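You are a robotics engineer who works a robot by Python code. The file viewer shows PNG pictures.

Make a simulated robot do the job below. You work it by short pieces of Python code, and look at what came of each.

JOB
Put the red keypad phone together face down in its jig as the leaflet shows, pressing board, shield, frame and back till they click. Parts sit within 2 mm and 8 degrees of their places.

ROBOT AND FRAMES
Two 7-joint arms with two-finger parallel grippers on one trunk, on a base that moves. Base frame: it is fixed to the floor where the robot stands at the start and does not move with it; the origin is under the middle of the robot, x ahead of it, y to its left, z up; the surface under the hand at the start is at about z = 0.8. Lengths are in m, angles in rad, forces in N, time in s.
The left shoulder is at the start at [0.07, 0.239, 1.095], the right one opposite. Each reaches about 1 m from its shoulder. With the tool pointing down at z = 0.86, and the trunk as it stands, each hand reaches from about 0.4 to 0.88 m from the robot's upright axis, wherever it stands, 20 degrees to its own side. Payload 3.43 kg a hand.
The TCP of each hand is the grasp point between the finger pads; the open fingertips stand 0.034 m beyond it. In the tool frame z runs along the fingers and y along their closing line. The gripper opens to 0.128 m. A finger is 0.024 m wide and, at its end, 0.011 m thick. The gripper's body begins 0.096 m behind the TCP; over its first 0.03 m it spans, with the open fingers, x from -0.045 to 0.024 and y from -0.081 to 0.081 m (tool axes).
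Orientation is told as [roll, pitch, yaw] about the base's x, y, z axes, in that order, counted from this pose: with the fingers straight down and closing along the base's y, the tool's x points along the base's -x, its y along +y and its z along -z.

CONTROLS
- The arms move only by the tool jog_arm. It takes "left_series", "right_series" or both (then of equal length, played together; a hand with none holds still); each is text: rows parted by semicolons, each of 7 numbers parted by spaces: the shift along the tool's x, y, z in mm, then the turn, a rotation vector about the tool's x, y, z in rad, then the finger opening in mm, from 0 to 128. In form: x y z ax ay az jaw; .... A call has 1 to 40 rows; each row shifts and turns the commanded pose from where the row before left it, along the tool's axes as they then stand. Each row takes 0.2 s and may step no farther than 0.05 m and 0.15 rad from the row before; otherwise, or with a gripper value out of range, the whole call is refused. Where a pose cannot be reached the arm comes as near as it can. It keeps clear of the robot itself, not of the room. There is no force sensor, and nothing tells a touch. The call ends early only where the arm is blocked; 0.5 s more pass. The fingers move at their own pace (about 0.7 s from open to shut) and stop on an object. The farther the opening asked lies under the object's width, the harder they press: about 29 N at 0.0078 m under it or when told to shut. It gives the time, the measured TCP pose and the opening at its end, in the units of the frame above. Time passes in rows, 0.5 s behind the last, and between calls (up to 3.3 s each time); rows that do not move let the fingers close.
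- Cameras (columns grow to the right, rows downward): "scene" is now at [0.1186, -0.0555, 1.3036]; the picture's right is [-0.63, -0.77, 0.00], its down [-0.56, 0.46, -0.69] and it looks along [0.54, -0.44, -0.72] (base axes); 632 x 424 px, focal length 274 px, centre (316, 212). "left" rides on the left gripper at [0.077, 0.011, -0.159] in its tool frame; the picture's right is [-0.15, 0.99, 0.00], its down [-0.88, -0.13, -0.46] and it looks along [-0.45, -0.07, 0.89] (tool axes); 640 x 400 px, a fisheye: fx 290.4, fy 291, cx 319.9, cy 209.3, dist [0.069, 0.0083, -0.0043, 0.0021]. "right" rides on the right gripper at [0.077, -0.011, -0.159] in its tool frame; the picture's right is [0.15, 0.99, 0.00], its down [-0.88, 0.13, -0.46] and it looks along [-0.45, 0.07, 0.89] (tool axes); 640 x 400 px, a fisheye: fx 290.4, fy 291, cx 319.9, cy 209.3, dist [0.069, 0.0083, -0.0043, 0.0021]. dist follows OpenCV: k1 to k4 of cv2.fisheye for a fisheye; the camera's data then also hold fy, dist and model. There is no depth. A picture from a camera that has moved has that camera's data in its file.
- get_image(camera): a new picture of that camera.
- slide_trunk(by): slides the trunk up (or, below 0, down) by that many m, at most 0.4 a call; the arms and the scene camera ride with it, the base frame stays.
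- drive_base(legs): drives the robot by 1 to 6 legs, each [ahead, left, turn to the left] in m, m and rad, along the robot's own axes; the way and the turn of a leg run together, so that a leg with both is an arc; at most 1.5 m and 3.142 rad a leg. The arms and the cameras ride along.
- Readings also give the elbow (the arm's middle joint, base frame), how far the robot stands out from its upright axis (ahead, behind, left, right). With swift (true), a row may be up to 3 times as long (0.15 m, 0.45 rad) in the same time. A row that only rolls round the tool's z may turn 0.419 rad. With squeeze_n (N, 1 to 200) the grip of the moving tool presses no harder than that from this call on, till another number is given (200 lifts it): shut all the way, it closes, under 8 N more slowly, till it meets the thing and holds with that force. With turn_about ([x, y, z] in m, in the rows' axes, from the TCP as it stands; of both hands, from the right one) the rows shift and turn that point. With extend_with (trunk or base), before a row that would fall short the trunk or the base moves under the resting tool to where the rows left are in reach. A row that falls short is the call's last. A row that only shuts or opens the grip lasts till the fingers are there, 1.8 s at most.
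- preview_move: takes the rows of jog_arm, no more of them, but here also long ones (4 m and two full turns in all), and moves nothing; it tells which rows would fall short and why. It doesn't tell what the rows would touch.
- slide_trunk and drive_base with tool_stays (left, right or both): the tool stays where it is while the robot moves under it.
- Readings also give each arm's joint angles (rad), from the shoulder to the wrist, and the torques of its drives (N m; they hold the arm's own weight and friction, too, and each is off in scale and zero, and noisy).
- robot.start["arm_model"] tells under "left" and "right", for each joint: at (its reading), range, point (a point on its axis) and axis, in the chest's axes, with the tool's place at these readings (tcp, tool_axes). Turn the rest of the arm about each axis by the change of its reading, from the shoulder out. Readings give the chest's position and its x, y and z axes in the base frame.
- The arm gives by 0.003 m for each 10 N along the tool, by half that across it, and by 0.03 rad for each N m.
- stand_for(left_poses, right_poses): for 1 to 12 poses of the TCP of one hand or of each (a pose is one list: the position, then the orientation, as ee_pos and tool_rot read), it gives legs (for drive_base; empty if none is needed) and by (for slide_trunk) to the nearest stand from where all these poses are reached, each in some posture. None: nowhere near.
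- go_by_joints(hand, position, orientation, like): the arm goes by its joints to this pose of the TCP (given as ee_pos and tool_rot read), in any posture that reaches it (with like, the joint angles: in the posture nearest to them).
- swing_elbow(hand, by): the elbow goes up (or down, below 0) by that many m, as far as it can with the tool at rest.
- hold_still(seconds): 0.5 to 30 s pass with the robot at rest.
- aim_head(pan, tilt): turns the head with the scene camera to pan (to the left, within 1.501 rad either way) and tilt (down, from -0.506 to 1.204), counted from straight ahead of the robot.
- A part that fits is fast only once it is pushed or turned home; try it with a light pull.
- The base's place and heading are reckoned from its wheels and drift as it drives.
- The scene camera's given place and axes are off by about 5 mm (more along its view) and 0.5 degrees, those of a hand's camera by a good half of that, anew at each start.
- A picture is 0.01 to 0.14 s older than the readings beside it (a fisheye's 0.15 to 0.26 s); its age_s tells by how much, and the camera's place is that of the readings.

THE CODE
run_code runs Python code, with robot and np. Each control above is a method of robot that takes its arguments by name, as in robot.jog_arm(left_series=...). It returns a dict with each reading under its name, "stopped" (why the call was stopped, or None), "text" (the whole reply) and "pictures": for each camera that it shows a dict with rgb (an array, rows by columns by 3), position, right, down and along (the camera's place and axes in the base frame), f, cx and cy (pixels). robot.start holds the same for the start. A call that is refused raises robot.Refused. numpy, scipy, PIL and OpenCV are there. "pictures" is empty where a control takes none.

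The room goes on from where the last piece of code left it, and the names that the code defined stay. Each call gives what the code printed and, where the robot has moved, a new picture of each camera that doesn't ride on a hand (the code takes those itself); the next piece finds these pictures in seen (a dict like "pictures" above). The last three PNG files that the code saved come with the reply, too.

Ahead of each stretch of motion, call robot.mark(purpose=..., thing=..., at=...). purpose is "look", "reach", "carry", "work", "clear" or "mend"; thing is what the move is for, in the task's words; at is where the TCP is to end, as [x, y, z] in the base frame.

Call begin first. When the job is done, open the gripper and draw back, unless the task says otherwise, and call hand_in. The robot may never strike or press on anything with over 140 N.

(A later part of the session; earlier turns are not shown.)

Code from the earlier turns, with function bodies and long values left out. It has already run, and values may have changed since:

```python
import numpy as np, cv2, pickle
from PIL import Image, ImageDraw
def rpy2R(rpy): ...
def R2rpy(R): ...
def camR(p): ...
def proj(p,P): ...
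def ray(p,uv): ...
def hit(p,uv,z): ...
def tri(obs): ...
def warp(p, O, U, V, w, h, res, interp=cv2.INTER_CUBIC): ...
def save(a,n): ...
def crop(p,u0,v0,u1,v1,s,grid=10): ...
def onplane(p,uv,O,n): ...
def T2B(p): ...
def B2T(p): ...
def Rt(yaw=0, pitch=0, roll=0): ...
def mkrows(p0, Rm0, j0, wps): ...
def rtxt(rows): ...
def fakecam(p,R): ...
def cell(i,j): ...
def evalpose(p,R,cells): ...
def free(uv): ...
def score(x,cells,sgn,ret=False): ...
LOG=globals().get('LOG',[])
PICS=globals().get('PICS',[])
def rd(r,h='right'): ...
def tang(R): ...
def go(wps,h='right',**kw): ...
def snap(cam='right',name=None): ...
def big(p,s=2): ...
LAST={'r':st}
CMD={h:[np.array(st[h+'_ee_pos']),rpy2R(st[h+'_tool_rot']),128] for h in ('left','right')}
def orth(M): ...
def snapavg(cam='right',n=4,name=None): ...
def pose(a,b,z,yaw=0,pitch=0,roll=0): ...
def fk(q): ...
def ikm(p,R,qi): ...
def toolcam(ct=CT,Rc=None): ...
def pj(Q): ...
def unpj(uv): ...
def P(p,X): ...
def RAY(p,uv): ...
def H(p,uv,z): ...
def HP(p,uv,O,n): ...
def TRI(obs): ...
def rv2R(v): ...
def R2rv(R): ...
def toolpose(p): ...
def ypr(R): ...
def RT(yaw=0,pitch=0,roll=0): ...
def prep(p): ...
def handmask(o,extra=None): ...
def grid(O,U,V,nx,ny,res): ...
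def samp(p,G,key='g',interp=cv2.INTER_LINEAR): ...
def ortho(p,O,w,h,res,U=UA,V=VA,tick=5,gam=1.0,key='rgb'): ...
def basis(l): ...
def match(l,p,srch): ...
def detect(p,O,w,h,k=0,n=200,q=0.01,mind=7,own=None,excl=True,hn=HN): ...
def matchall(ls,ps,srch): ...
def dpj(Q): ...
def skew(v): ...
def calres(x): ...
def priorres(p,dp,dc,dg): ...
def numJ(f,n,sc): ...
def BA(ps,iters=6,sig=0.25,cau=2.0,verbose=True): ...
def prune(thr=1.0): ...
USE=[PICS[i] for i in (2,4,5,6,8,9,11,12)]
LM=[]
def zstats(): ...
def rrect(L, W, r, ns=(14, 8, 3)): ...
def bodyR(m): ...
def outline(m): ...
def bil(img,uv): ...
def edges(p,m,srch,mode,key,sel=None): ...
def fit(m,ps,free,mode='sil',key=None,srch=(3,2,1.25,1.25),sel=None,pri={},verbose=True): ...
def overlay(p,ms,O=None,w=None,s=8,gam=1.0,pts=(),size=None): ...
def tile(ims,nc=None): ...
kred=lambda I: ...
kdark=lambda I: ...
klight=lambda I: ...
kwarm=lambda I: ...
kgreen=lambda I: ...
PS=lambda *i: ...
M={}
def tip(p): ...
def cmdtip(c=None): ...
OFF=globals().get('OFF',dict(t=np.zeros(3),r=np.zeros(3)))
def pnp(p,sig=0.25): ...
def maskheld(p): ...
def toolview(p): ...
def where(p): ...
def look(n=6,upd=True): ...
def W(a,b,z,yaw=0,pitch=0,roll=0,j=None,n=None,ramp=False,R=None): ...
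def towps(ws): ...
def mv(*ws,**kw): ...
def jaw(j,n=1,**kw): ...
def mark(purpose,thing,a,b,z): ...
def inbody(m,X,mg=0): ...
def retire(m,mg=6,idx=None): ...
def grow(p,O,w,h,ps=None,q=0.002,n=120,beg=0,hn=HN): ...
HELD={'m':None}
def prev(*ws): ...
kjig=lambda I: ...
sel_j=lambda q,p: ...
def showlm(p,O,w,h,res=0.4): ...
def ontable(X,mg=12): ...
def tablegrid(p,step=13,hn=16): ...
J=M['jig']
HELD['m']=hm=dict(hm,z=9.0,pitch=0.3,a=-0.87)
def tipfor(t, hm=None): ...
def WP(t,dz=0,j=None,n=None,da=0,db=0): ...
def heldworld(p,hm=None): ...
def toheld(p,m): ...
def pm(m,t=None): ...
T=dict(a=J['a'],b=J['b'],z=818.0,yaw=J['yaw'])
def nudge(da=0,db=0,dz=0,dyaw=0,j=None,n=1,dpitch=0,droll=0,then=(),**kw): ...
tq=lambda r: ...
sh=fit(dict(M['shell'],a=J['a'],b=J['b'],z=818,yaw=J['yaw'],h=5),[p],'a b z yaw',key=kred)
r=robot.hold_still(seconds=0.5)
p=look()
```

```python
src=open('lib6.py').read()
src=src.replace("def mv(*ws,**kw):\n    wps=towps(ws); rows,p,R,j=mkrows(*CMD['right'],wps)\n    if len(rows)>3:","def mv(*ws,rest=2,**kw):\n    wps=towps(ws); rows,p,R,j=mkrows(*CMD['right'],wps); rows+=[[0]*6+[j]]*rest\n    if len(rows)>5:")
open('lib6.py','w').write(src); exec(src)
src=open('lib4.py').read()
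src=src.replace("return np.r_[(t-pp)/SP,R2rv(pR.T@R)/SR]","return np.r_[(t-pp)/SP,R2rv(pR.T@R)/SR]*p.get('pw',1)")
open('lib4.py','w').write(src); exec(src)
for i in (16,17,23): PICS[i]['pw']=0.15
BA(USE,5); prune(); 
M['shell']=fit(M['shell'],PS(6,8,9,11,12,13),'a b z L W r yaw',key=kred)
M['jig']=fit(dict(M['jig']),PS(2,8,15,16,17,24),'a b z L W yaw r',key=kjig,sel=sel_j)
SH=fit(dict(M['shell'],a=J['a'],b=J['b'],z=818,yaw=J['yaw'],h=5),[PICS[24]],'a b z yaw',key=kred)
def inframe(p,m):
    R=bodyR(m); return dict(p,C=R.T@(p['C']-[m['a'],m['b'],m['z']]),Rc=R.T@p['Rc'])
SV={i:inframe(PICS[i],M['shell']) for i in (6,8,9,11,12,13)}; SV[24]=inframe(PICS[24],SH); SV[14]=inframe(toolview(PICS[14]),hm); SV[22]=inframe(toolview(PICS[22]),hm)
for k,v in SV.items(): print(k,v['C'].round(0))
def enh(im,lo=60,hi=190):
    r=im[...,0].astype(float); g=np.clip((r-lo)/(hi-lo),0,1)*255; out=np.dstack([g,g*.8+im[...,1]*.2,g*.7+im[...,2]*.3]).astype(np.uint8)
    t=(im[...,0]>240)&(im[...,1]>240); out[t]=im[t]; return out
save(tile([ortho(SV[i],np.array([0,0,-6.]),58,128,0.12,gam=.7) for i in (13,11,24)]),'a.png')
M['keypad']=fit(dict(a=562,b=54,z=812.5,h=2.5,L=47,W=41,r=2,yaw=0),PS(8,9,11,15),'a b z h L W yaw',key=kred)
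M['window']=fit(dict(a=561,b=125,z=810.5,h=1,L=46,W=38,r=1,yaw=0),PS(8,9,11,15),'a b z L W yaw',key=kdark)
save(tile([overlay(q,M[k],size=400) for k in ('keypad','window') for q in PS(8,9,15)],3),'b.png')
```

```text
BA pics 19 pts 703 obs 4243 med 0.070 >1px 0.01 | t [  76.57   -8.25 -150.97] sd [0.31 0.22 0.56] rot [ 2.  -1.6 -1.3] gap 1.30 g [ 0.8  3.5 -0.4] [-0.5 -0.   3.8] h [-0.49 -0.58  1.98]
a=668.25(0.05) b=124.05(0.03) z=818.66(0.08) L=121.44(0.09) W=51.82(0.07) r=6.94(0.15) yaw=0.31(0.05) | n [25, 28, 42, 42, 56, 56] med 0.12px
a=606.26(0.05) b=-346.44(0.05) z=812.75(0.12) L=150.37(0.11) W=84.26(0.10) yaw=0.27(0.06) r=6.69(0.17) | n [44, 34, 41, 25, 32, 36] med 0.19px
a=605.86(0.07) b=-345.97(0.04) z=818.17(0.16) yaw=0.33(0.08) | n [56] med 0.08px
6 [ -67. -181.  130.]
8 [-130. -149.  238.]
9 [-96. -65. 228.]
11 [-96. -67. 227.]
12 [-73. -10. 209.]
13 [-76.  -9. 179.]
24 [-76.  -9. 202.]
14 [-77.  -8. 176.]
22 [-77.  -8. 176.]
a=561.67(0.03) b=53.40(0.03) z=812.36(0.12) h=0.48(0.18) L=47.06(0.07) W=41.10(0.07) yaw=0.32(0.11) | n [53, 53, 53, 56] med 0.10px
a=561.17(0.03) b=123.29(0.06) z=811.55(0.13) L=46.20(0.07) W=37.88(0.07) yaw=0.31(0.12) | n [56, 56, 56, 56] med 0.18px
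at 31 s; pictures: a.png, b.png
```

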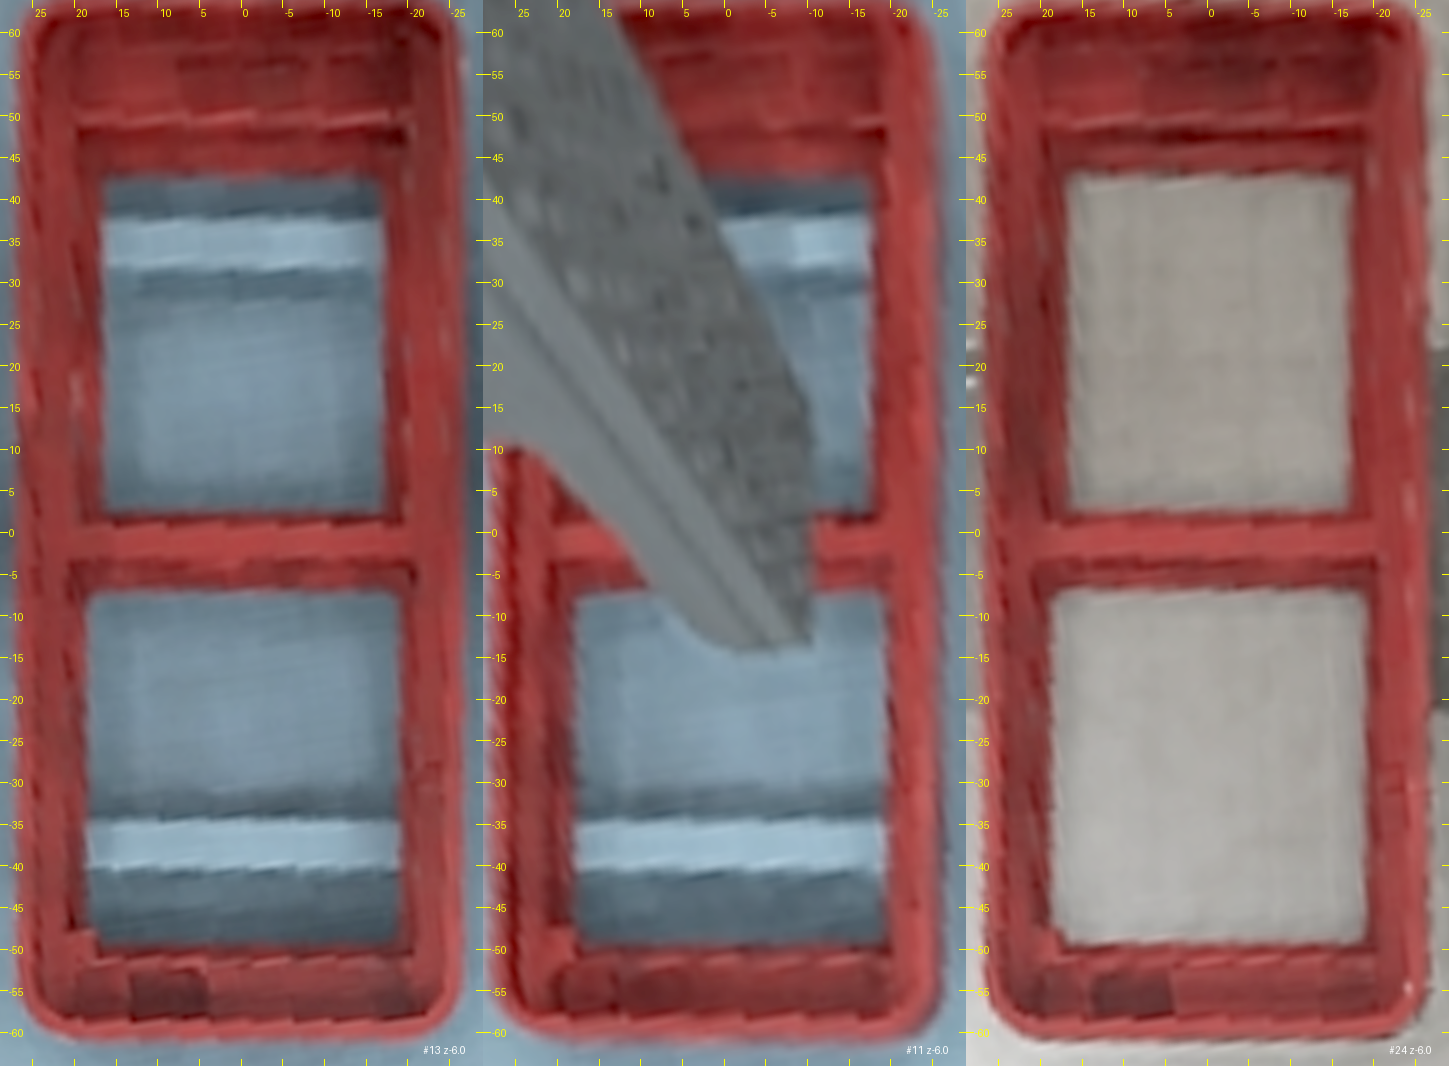

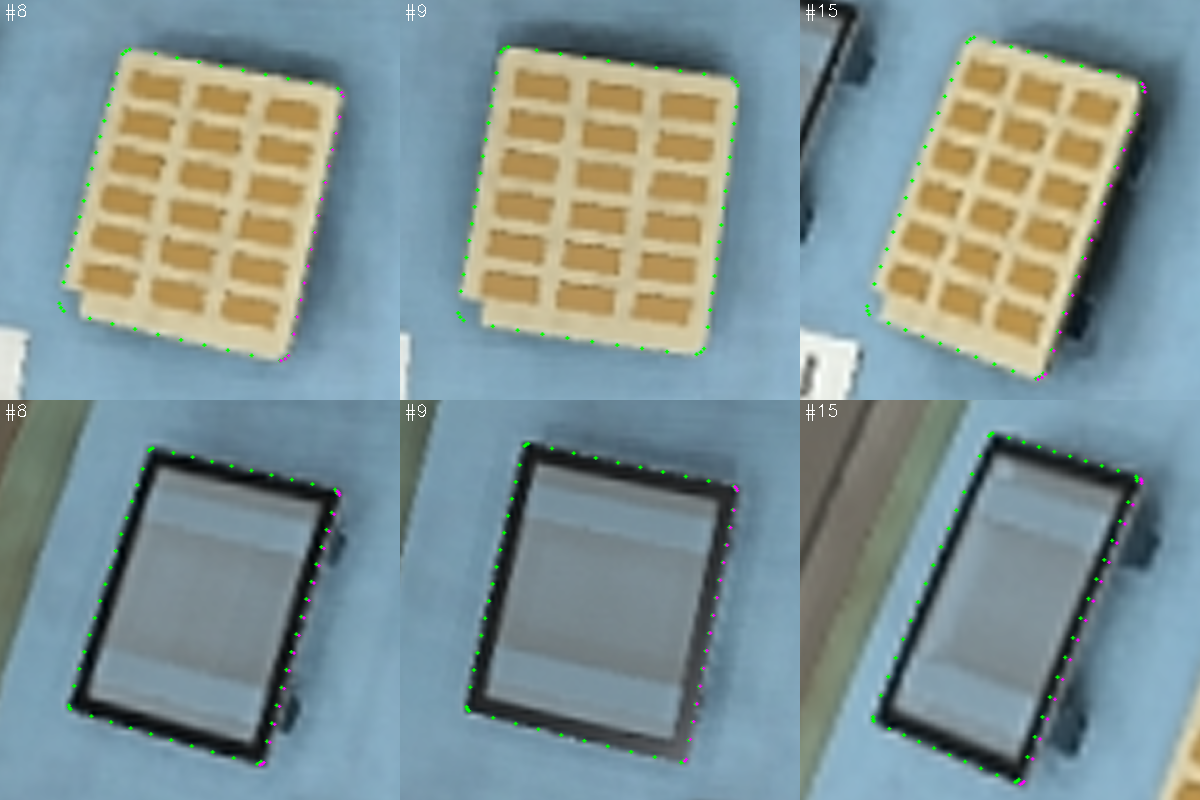

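```python
def gain(p,lo=40,hi=175):
    r=p['rgb'][...,0].astype(float); g=np.clip((r-lo)/(hi-lo),0,1)*255
    return dict(p,rgb=np.dstack([g,g,g]).astype(np.uint8))
save(tile([ortho(gain(SV[i],*lh),np.array([42,0,-5.]),70,50,0.1) for i,lh in ((6,(20,130)),(8,(60,190)),(11,(60,190)),(13,(50,170)))],2),'a.png')
save(tile([ortho(gain(SV[i],*lh),np.array([-42,0,-5.]),70,50,0.1) for i,lh in ((8,(60,190)),(9,(60,190)),(12,(50,170)),(22,(50,190)))],2),'b.png')
save(crop(gain(PICS[6],20,130),545,20,640,105,14),'c.png')
```

```text
at 31 s; pictures: a.png, b.png, c.png
```

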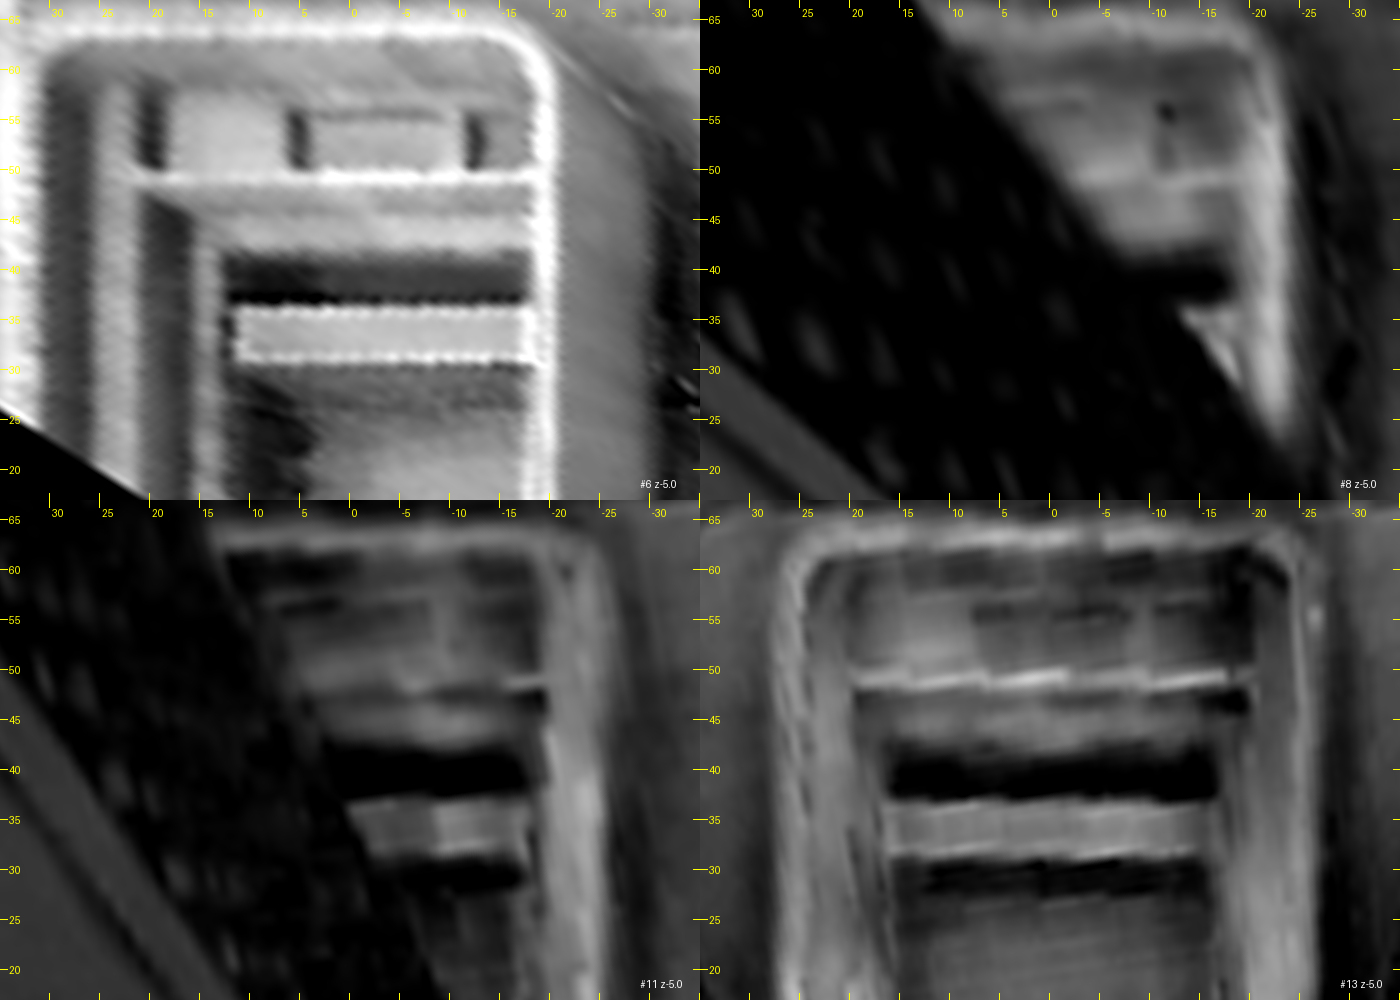

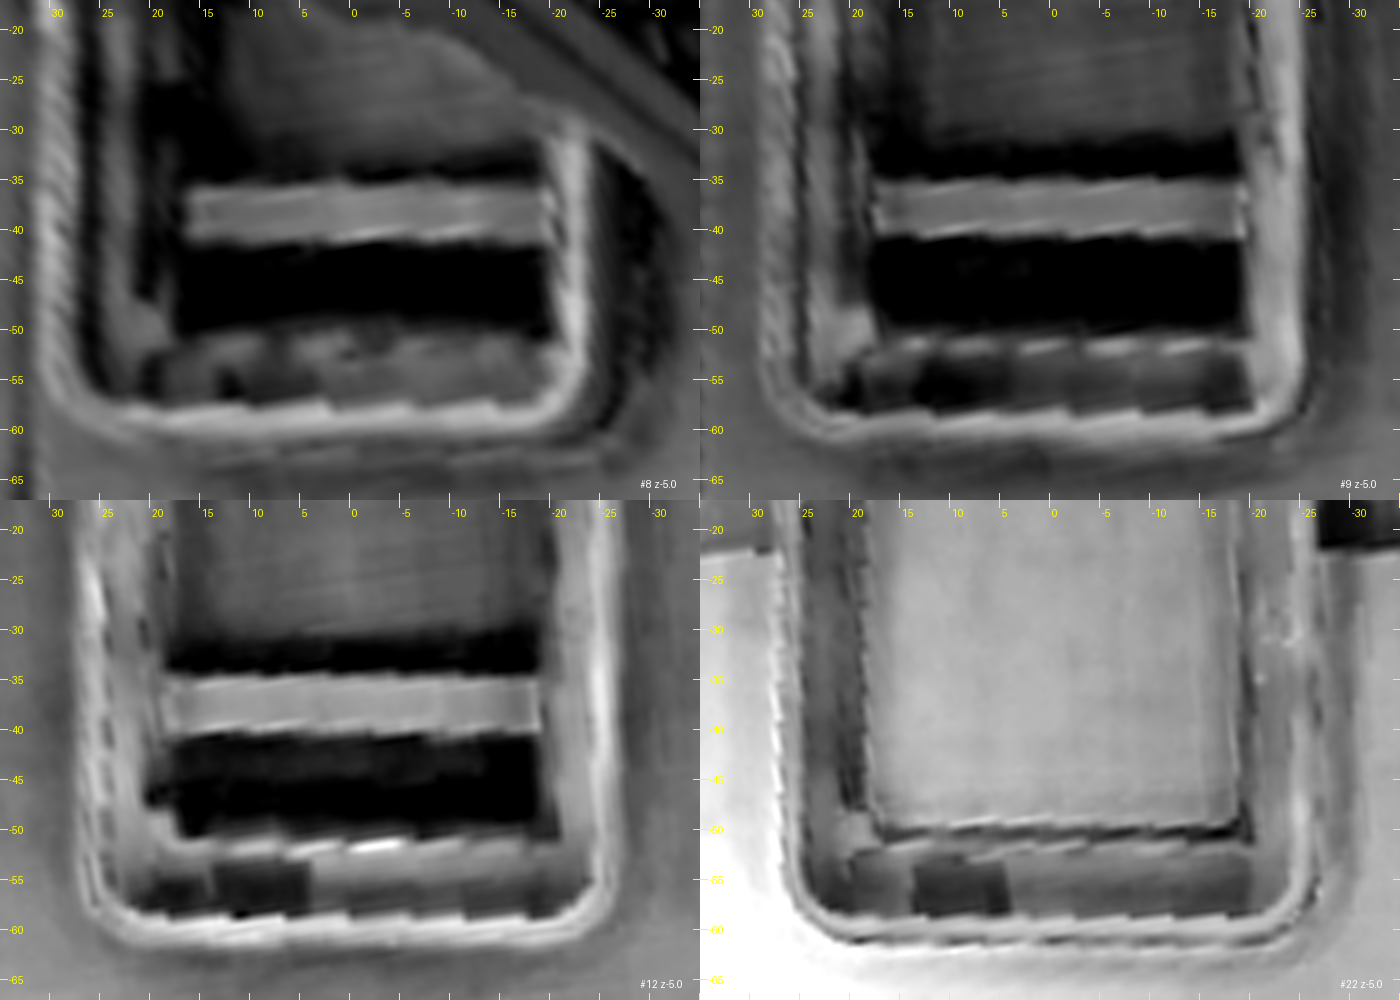

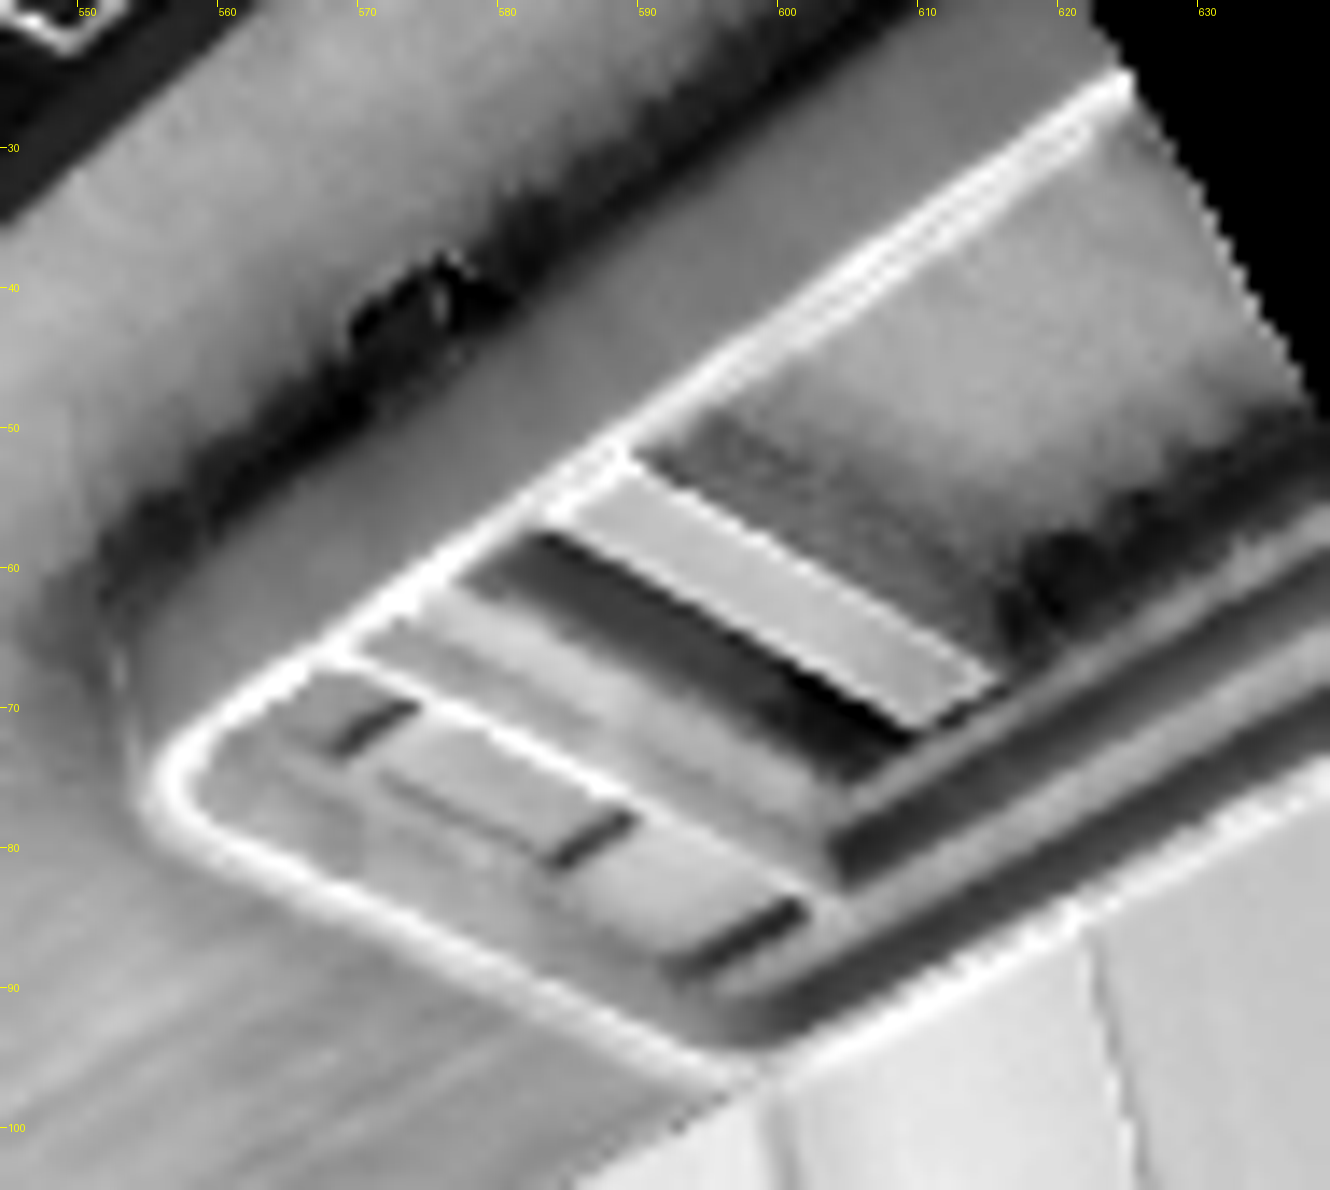

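```python
e,er=where(PICS[24]); OFF['t']=e; OFF['r']=er
OFF['t']=np.array([-0.5,-0.5,0.5]); OFF['r']=np.array([-0.001,0.004,0])
m=M['keypad']
mark("reach","keypad",m['a'],m['b'],810.5)
mv(W(600,-310,848,0,j=50,n=1),W(565,30,845,0.3,n=8),W(m['a'],m['b'],821,0.3,n=2))
p=look()
save(big(p),'a.png')
```

```text
#24 tip [ 607.75 -347.43  835.53] ypr [-0.09 -0.38 -0.13] sd [0.03 0.03 0.03] | vs cmd [-0.36 -1.2   0.34] [ 2.2  6.1 -0. ] | vs reading [ 0.7  0.8 -0.8] open 60.2
t=33.7 rows=13 err=[-1.4  1.9  1.6] open=50.3 q=[-0.806, 1.728, 0.738, 2.197, 1.607, -1.449, 1.22]
n=114 med=0.21 #25 tip [562.15  51.5  823.88] ypr [ 0.25 -0.08 -0.46] sd [0.05 0.03 0.11] | vs cmd [-0.02 -2.4   3.38] [-9.   2.6 -0.8] | vs reading [ 0.4 -3.   1.5] open 50.3
at 34 s; pictures: scene, a.png
```

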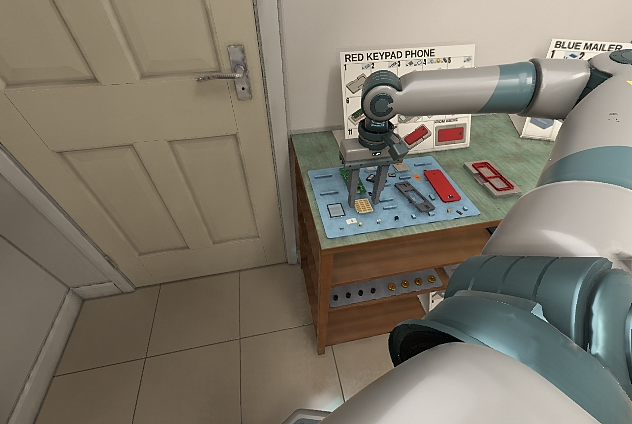

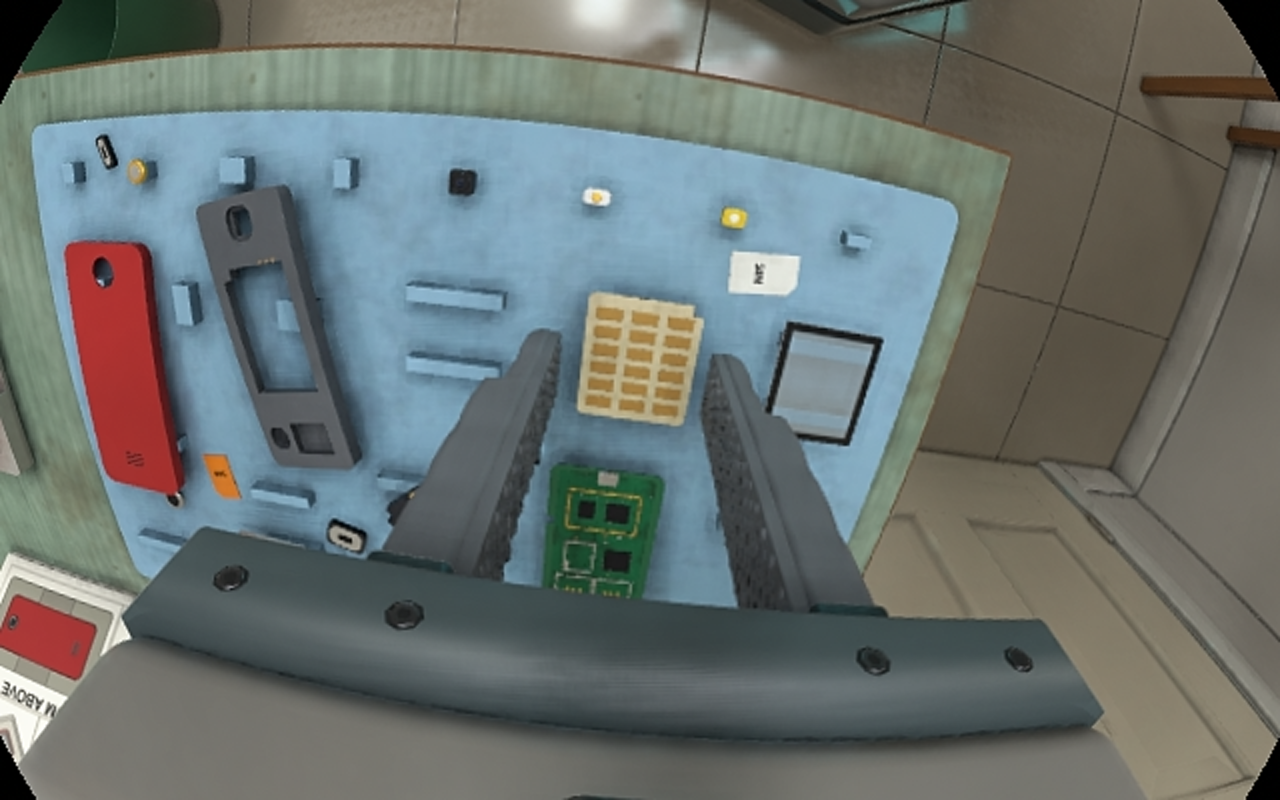

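```python
r=robot.hold_still(seconds=0.5); LAST['r']=r; print(r['t'],r['right_joint angles'],(B2T(np.array(r['right_ee_pos'])-CMD['right'][0])*1000).round(1))
p=look(); USE.pop(-2)
```

```text
34.2 [-0.806, 1.726, 0.738, 2.197, 1.607, -1.447, 1.218] [-1.4  2.   1.4]
n=104 med=0.26 #26 tip [561.68  54.16 821.6 ] ypr [ 0.27 -0.14 -0.12] sd [0.06 0.03 0.13] | vs cmd [-0.49  0.26  1.1 ] [-3.1  1.6 -0.5] | vs reading [ 0.7 -0.8 -0.3] open 50.3
at 34 s; pictures: scene
```

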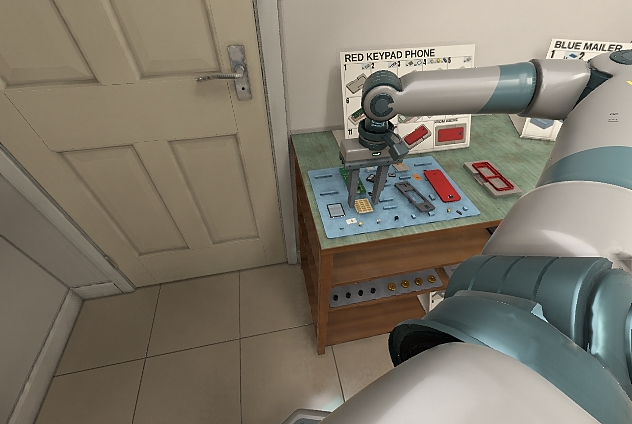

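```python
src=open('lib6.py').read()
src=src.replace("def mv(*ws,rest=2,**kw):","def mv(*ws,rest=0,**kw):").replace("if len(rows)>5:","if len(rows)>3:")
src=src.replace("def look(n=6,upd=True):\n","def look(n=6,upd=True,wait=True):\n    if wait: LAST['r']=robot.hold_still(seconds=0.5)\n")
open('lib6.py','w').write(src); exec(src)
for i in (4,5,6,8,9,12,13,15,18,20,21,22): PICS[i]['pw']=0.4
grow(p,[600,0,806],330,250,n=150,q=0.002)
BA(USE,4); matchall([l for l in LM if l['k']==0 and l['X'][1]>-240],USE,1.6); BA(USE,4); prune()
e,er=where(p); OFF['t']=e; OFF['r']=er
m=M['keypad']=fit(M['keypad'],PS(8,9,11,15,26),'a b z L W yaw',key=kred)
mv(W(m['a'],m['b'],m['z']-2.0,m['yaw'],j=46,n=2))
p=look(); pm(toheld(p,m))
```

```text
BA pics 20 pts 776 obs 4567 med 0.075 >1px 0.01 | t [  76.56   -8.33 -151.04] sd [0.41 0.29 0.79] rot [ 2.1 -1.3 -0.4] gap 1.33 g [ 0.9  3.2 -0.1] [-0.2  0.   3.2] h [-0.45 -0.4   1.14]
BA pics 20 pts 774 obs 4636 med 0.076 >1px 0.01 | t [  76.54   -8.33 -151.06] sd [0.41 0.29 0.79] rot [ 2.2 -1.3 -0.4] gap 1.34 g [ 0.9  3.2 -0.1] [-0.2  0.   3.2] h [-0.51 -0.47  1.24]
#26 tip [561.68  54.06 821.8 ] ypr [ 0.27 -0.16 -0.14] sd [0.06 0.03 0.13] | vs cmd [-0.48  0.15  1.3 ] [-3.3  1.1 -0.5] | vs reading [ 0.7 -0.9 -0.1] open 50.3
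a=561.73(0.03) b=53.31(0.02) z=812.50(0.07) L=47.11(0.06) W=41.13(0.05) yaw=0.25(0.09) | n [53, 53, 53, 56, 53] med 0.10px
t=35.0 rows=2 err=[-0.5  0.7  1.9] open=46.5 q=[-0.824, 1.728, 0.723, 2.194, 1.59, -1.421, 1.218]
n=132 med=0.23 #27 tip [561.76  53.24 810.44] ypr [ 0.25 -0.03 -0.13] sd [0.04 0.03 0.09] | vs cmd [-0.45  0.08  1.24] [-5.6  0.5 -0.4] | vs reading [-0.2 -0.1 -0.4] open 46.5
a=-0.03 b=0.07 z=2.06 yaw=-0.00 pitch=0.03 roll=0.13
at 35 s; pictures: scene
```

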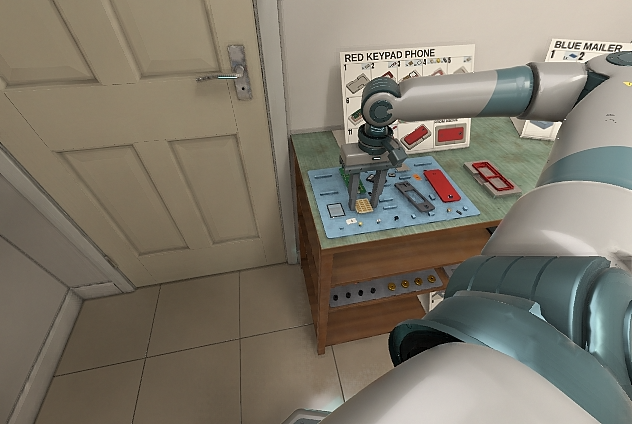

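```python
hm0=toheld(p,m)
jaw(0,squeeze_n=6)
retire(m); HELD['m']=hm0
p=look()
hm=fit(hm0,[toolview(p)],'a b yaw',key=kred); fit(hm0,[toolview(p)],'a b z yaw',key=kred)
save(overlay(toolview(p),hm,w=42,size=900),'a.png')
```

```text
t=36.4 open=40.5 stopped=None
n=111 med=0.35 #28 tip [561.46  53.37 810.31] ypr [ 0.27  0.06 -0.08] sd [0.04 0.04 0.09] | vs cmd [-0.76  0.21  1.11] [-4.8  2.1 -0.1] | vs reading [-0.6 -0.3 -0.4] open 40.5
a=-0.06(0.08) b=0.28(0.16) yaw=0.30(0.45) | n [26] med 0.24px
a=-0.38(0.17) b=0.26(0.14) z=2.85(0.42) yaw=0.35(0.37) | n [26] med 0.12px
at 37 s; pictures: scene, a.png
```

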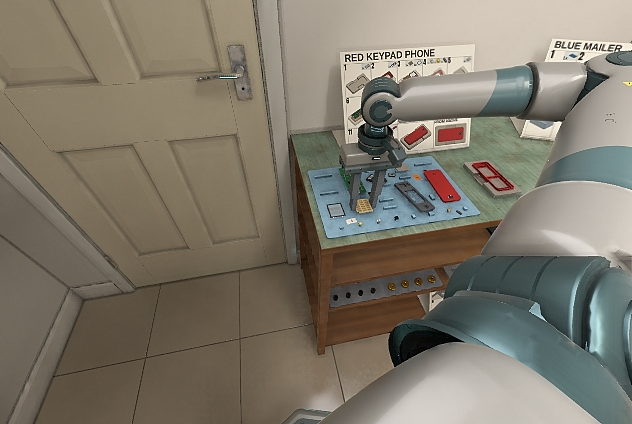

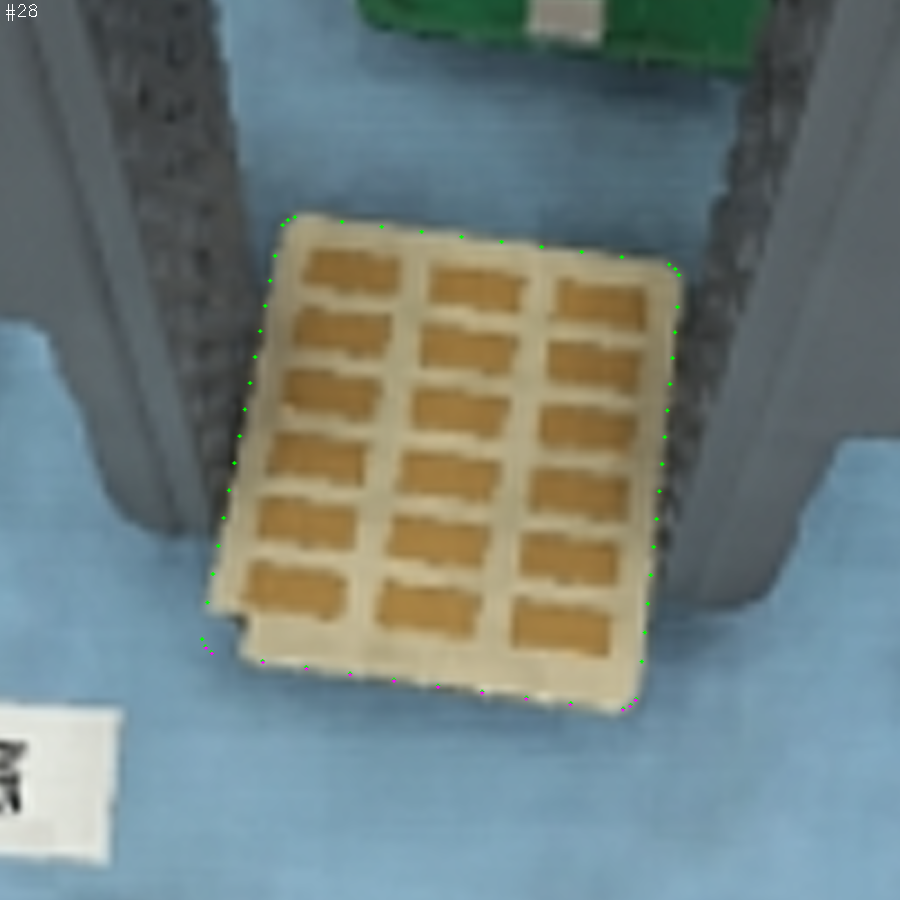

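```python
src=open('lib6.py').read()
src=src.replace("mask=p.get('mask0',p['mask']))","mask=ALLM)")
open('lib6.py','w').write(src); exec(src)
ALLM=np.ones((400,640),np.uint8)
hm=fit(hm0,[toolview(p)],'a b z yaw',key=kred); HELD['m']=hm
def S2W(x,y,z,yaw=0,**k):
    c=np.array([SH['a'],SH['b'],SH['z']])+bodyR(SH)@np.array([x,y,z]); return dict(a=c[0],b=c[1],z=c[2],yaw=SH['yaw']+yaw,**k)
SH=fit(SH,[PICS[24]],'a b z yaw',key=kred)
T=S2W(-27.6,0,2.9)
mark("carry","keypad",T['a'],T['b'],819)
mv(W(562,53,828,0.3,n=1),W(563,20,842,0.3,n=1),WP(T,dz=22,db=30,n=8),WP(T,dz=9,n=2))
p=look(); 
SH1=fit(SH,[p],'a b z yaw',key=kred,sel=lambda q,p:(q[:,0]>10)|(q[:,0]<-50))
hm=fit(hm,[toolview(p)],'a b z yaw',key=klight); pm(heldworld(p),T)
save(overlay(p,[SH,heldworld(p)],w=75,size=900,gam=.8),'a.png')
import matplotlib; matplotlib.use('Agg'); import matplotlib.pyplot as plt
M['shell']=fit(M['shell'],PS(6,8,9,11,12,13),'a b z L W r yaw',key=kred)
SV={i:inframe(PICS[i],M['shell']) for i in (6,8,9,11,12,13)}; SV[24]=inframe(PICS[24],SH); SV[23]=inframe(PICS[23],SH)
def prof(v,z,x0,x1,y0,y1,ch=0,axis=0):
    xs=np.arange(x0,x1,0.1 if axis==0 else .4); ys=np.arange(y0,y1,.4 if axis==0 else 0.1)
    G=np.stack(np.broadcast_arrays(xs[:,None],ys[None,:],z),-1).astype(float); I=samp(v,G,'rgb',cv2.INTER_CUBIC)[...,ch].astype(float)
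    return (xs,I.mean(1)) if axis==0 else (ys,I.mean(0))
fig,ax=plt.subplots(3,1,figsize=(14,10))
for a,(x0,x1) in zip(ax,((-64,-44),(-10,8),(40,64))):
    for i in (9,11,12,13,23,24): a.plot(*prof(SV[i],-3.9,x0,x1,-17,2),label=str(i))
    a.set_xticks(np.arange(x0,x1)); a.grid(); 
ax[0].legend(); plt.tight_layout(); plt.savefig('b.png'); plt.close()
```

```text
a=-0.12(0.14) b=0.14(0.05) z=2.16(0.31) yaw=0.03(0.19) | n [53] med 0.18px
a=605.52(0.07) b=-346.50(0.04) z=818.44(0.16) yaw=0.28(0.08) | n [56] med 0.08px
t=40.0 rows=12 err=[-0.4  0.6  0.5] open=40.5 q=[-0.773, 1.173, 1.227, 1.491, 1.237, -1.936, -0.003]
n=231 med=0.07 #29 tip [ 578.64 -348.    827.27] ypr [ 0.3  -0.05  0.08] sd [0.02 0.03 0.03] | vs cmd [-0.16 -1.01  0.2 ] [-1.2  1.8  0.8] | vs reading [ 0.3 -1.2  0.2] open 40.5
a=605.85(0.12) b=-346.31(0.09) z=817.87(0.20) yaw=0.25(0.12) | n [33] med 0.10px
a=0.32(0.14) b=0.20(0.05) z=1.55(0.31) yaw=0.05(0.22) | n [51] med 0.17px
a=578.51 b=-347.86 z=829.44 yaw=0.33 pitch=-0.02 roll=0.21 | off a=0.60 b=-1.23 z=8.09 yaw=0.05 pitch=-0.02 roll=0.21
Traceback (most recent call last):
  File "code44", line 17, in <module>
    import matplotlib; matplotlib.use('Agg'); import matplotlib.pyplot as plt
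    ^^^^^^^^^^^^^^^^^
ModuleNotFoundError: No module named 'matplotlib'
at 40 s; pictures: scene, a.png
```

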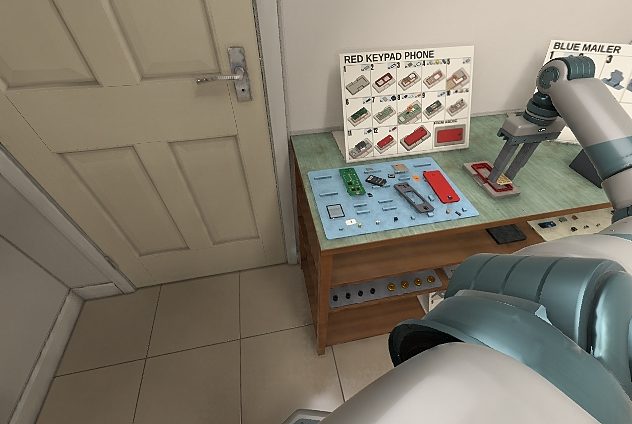

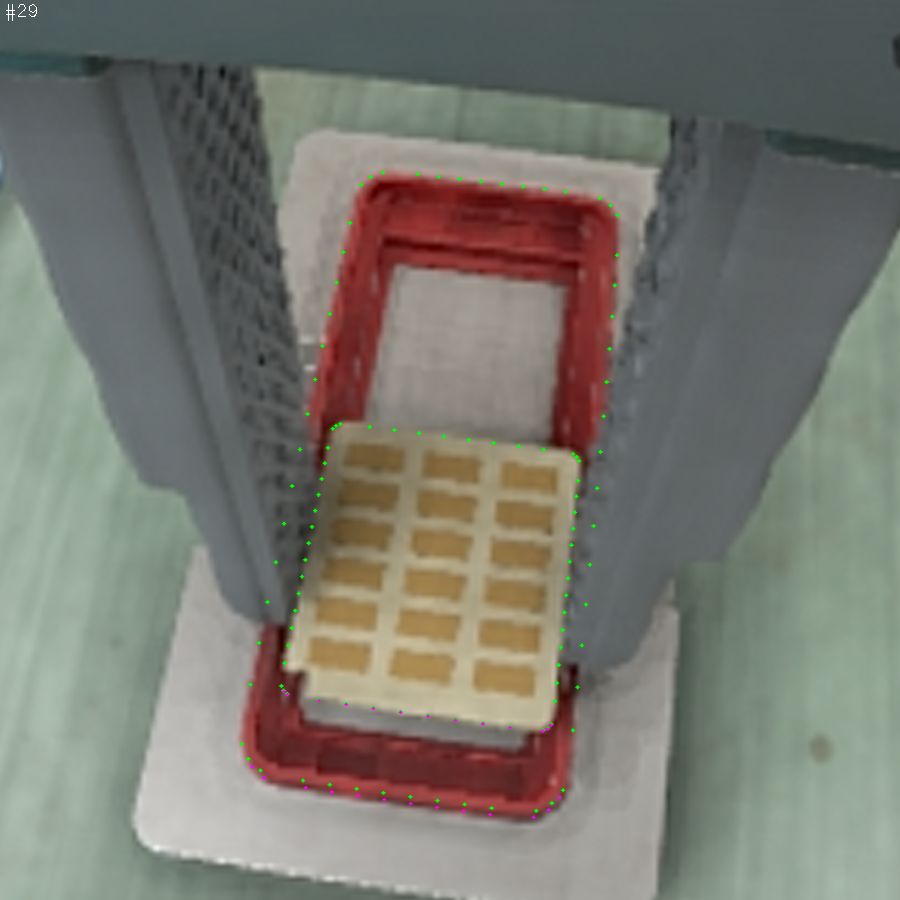

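```python
def plot(sets,name,w=1400,h=330):
    I=Image.new('RGB',(w,h*len(sets)),'white'); d=ImageDraw.Draw(I); cols=['red','blue','green','black','orange','purple','cyan','gray']
    for k,cur in enumerate(sets):
        x0=min(c[0].min() for c in cur); x1=max(c[0].max() for c in cur); y0=min(c[1].min() for c in cur); y1=max(c[1].max() for c in cur)
        fx=lambda x:20+(x-x0)/(x1-x0)*(w-40); fy=lambda y:k*h+h-20-(y-y0)/(y1-y0+1e-9)*(h-30)
        for t in np.arange(np.ceil(x0),x1): d.line([fx(t),k*h+5,fx(t),k*h+h-18],fill=(220,220,220)); d.text((fx(t)-6,k*h+h-16),f"{t:g}",fill='black')
        for i,c in enumerate(cur):
            d.line(list(zip(fx(c[0]),fy(c[1]))),fill=cols[i%8],width=1); d.text((25+40*i,k*h+5),str(c[2]) if len(c)>2 else '',fill=cols[i%8])
    I.save(name)
def prof(v,z,x0,x1,y0,y1,ch=0,axis=0):
    xs=np.arange(x0,x1,0.1 if axis==0 else .4); ys=np.arange(y0,y1,.4 if axis==0 else 0.1)
    G=np.stack(np.broadcast_arrays(xs[:,None],ys[None,:],z),-1).astype(float); I=samp(v,G,'rgb',cv2.INTER_CUBIC)[...,ch].astype(float)
    return (xs,I.mean(1),v['idx']) if axis==0 else (ys,I.mean(0),v['idx'])
BA(USE,4); prune()
M['shell']=fit(M['shell'],PS(6,8,9,11,12,13),'a b z L W r yaw',key=kred)
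M['jig']=fit(dict(M['jig']),PS(2,8,15,16,17,24,29),'a b z L W yaw r',key=kjig,sel=sel_j)
SH=fit(dict(SH,L=M['shell']['L'],W=M['shell']['W']),PS(23,24,29),'a b z yaw',key=kred,sel=lambda q,p:(q[:,0]>10)|(q[:,0]<-50)|(p['idx']<29))
SV={i:inframe(PICS[i],M['shell']) for i in (6,8,9,11,12,13)}; SV.update({i:inframe(PICS[i],SH) for i in (23,24,29)})
plot([[prof(SV[i],-3.9,x0,x1,-17,2) for i in (9,11,12,13,23,24)] for (x0,x1) in ((-64,-44),(-10,8),(40,64))],'b.png')
e,er=where(p)
```

```text
BA pics 23 pts 794 obs 5155 med 0.078 >1px 0.01 | t [  76.56   -8.43 -151.05] sd [0.4  0.27 0.78] rot [ 2.  -0.9 -0.1] gap 1.34 g [ 0.9  3.5 -0.2] [-0.3 -0.   2.7] h [-0.51 -0.52  1.3 ]
a=668.48(0.05) b=123.89(0.03) z=818.86(0.08) L=121.44(0.09) W=51.81(0.07) r=6.95(0.15) yaw=0.22(0.05) | n [25, 28, 42, 42, 56, 56] med 0.12px
a=605.85(0.05) b=-346.64(0.05) z=812.86(0.12) L=150.36(0.11) W=84.34(0.09) yaw=0.19(0.05) r=6.71(0.16) | n [44, 34, 41, 25, 32, 36, 29] med 0.19px
a=605.44(0.05) b=-346.16(0.03) z=818.28(0.10) yaw=0.27(0.05) | n [56, 56, 33] med 0.08px
#29 tip [ 578.55 -347.64  827.17] ypr [ 0.28 -0.06  0.05] sd [0.02 0.03 0.03] | vs cmd [-0.25 -0.65  0.09] [-1.6  1.8  0.4] | vs reading [ 0.3 -0.8  0.1] open 40.5
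at 40 s; pictures: b.png
```

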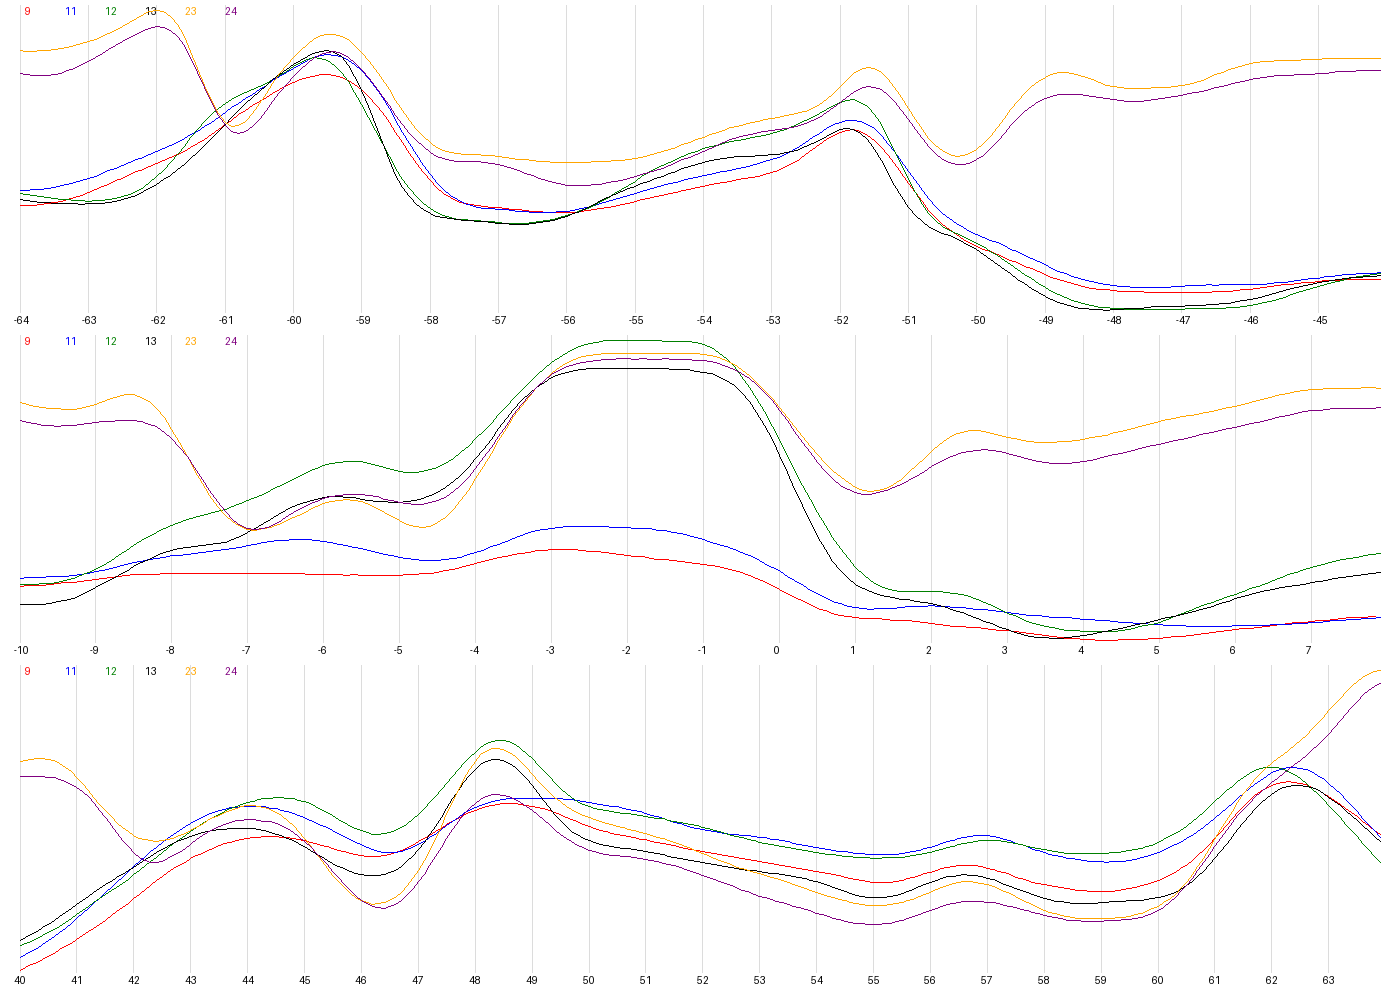

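```python
OFF['t']=e; OFF['r']=er
HELD['m']=hm=dict(hm,a=0.0,b=0.17,z=2.1,yaw=0.04,pitch=0,roll=0.1)
T=S2W(-27.45,0,2.8)
mv(WP(T,n=2))
p=look(); pm(heldworld(p),T)
fit(hm,[toolview(p)],'a b yaw',key=klight)
fit(SH,[p],'a b yaw',key=kred,sel=lambda q,p:(q[:,0]>10)|(q[:,0]<-50)); pm(SH)
```

```text
t=41.3 rows=2 err=[-0.2 -0.3  0.4] open=40.5 q=[-0.771, 1.162, 1.21, 1.499, 1.234, -1.922, 0.002]
n=216 med=0.06 #30 tip [ 577.55 -345.8   818.71] ypr [ 0.27 -0.01  0.02] sd [0.02 0.03 0.03] | vs cmd [-0.69  0.01 -0.18] [0.4 1.5 1.1] | vs reading [-0.6  0.2 -0.4] open 40.5
a=577.55 b=-345.63 z=820.81 yaw=0.31 pitch=-0.01 roll=0.12 | off a=-0.45 b=0.66 z=-0.27 yaw=0.04 pitch=-0.01 roll=0.12
a=0.12(0.06) b=0.14(0.05) yaw=0.10(0.21) | n [54] med 0.21px
a=605.59(0.07) b=-346.06(0.09) yaw=0.13(0.14) | n [32] med 0.14px
a=605.44 b=-346.16 z=818.28 yaw=0.27 pitch=0.00 roll=0.00
at 42 s; pictures: scene
```

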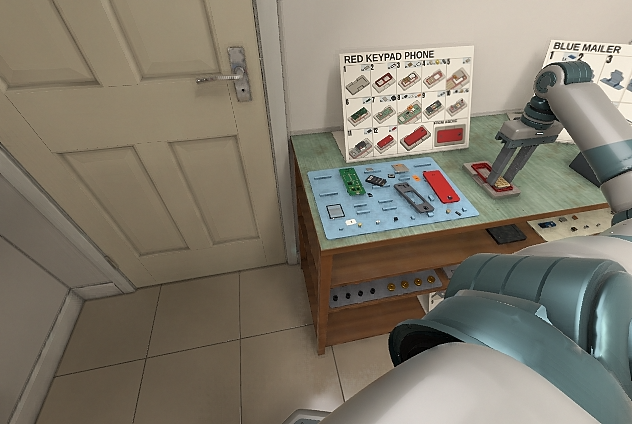

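```python
nudge(0.45,-0.55,0)
p=look(); pm(heldworld(p),T)
fit(SH,[p],'a b yaw',key=kred,sel=lambda q,p:(q[:,0]>10)|(q[:,0]<-50));
```

```text
t=42.3 rows=1 err=[-2.   0.6  1.1] open=40.5 q=[-0.771, 1.162, 1.21, 1.496, 1.234, -1.92, -0.002]
n=223 med=0.06 #31 tip [ 577.54 -346.86  818.58] ypr [ 0.27 -0.02  0.01] sd [0.02 0.03 0.03] | vs cmd [-1.16 -0.51 -0.31] [0.4 1.4 1.1] | vs reading [ 0.4 -0.6 -1.2] open 40.5
a=577.53 b=-346.69 z=820.68 yaw=0.31 pitch=-0.02 roll=0.11 | off a=-0.46 b=-0.41 z=-0.40 yaw=0.04 pitch=-0.02 roll=0.11
a=605.47(0.07) b=-346.36(0.09) yaw=0.32(0.13) | n [33] med 0.16px
at 43 s; pictures: scene
```

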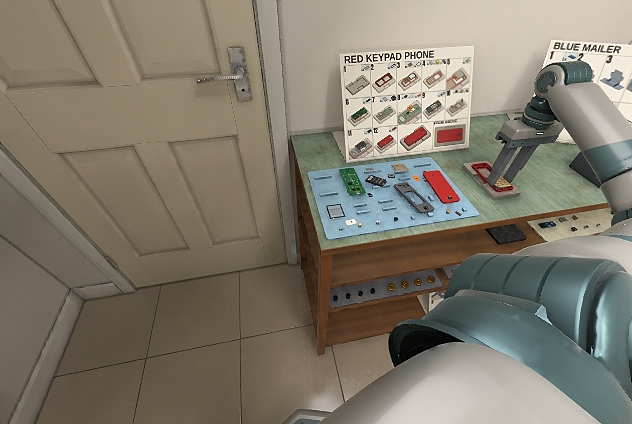

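```python
nudge(0.5,0.2,0.3)
p=look(); pm(heldworld(p),T)
fit(SH,[p],'a b yaw',key=kred,sel=lambda q,p:(q[:,0]>10)|(q[:,0]<-50));
```

```text
t=43.4 rows=1 err=[ 0.1 -0.1  1. ] open=40.5 q=[-0.77, 1.166, 1.208, 1.492, 1.234, -1.918, -0.002]
n=223 med=0.07 #32 tip [ 578.82 -346.3   819.03] ypr [ 0.26 -0.02  0.04] sd [0.02 0.03 0.03] | vs cmd [-0.37 -0.14 -0.15] [0.8 1.4 0.9] | vs reading [-0.8 -0.6 -1. ] open 40.5
a=578.82 b=-346.13 z=821.13 yaw=0.30 pitch=-0.02 roll=0.14 | off a=0.82 b=0.15 z=0.05 yaw=0.03 pitch=-0.02 roll=0.14
a=605.56(0.08) b=-346.38(0.08) yaw=0.29(0.12) | n [33] med 0.17px
at 44 s; pictures: scene
```

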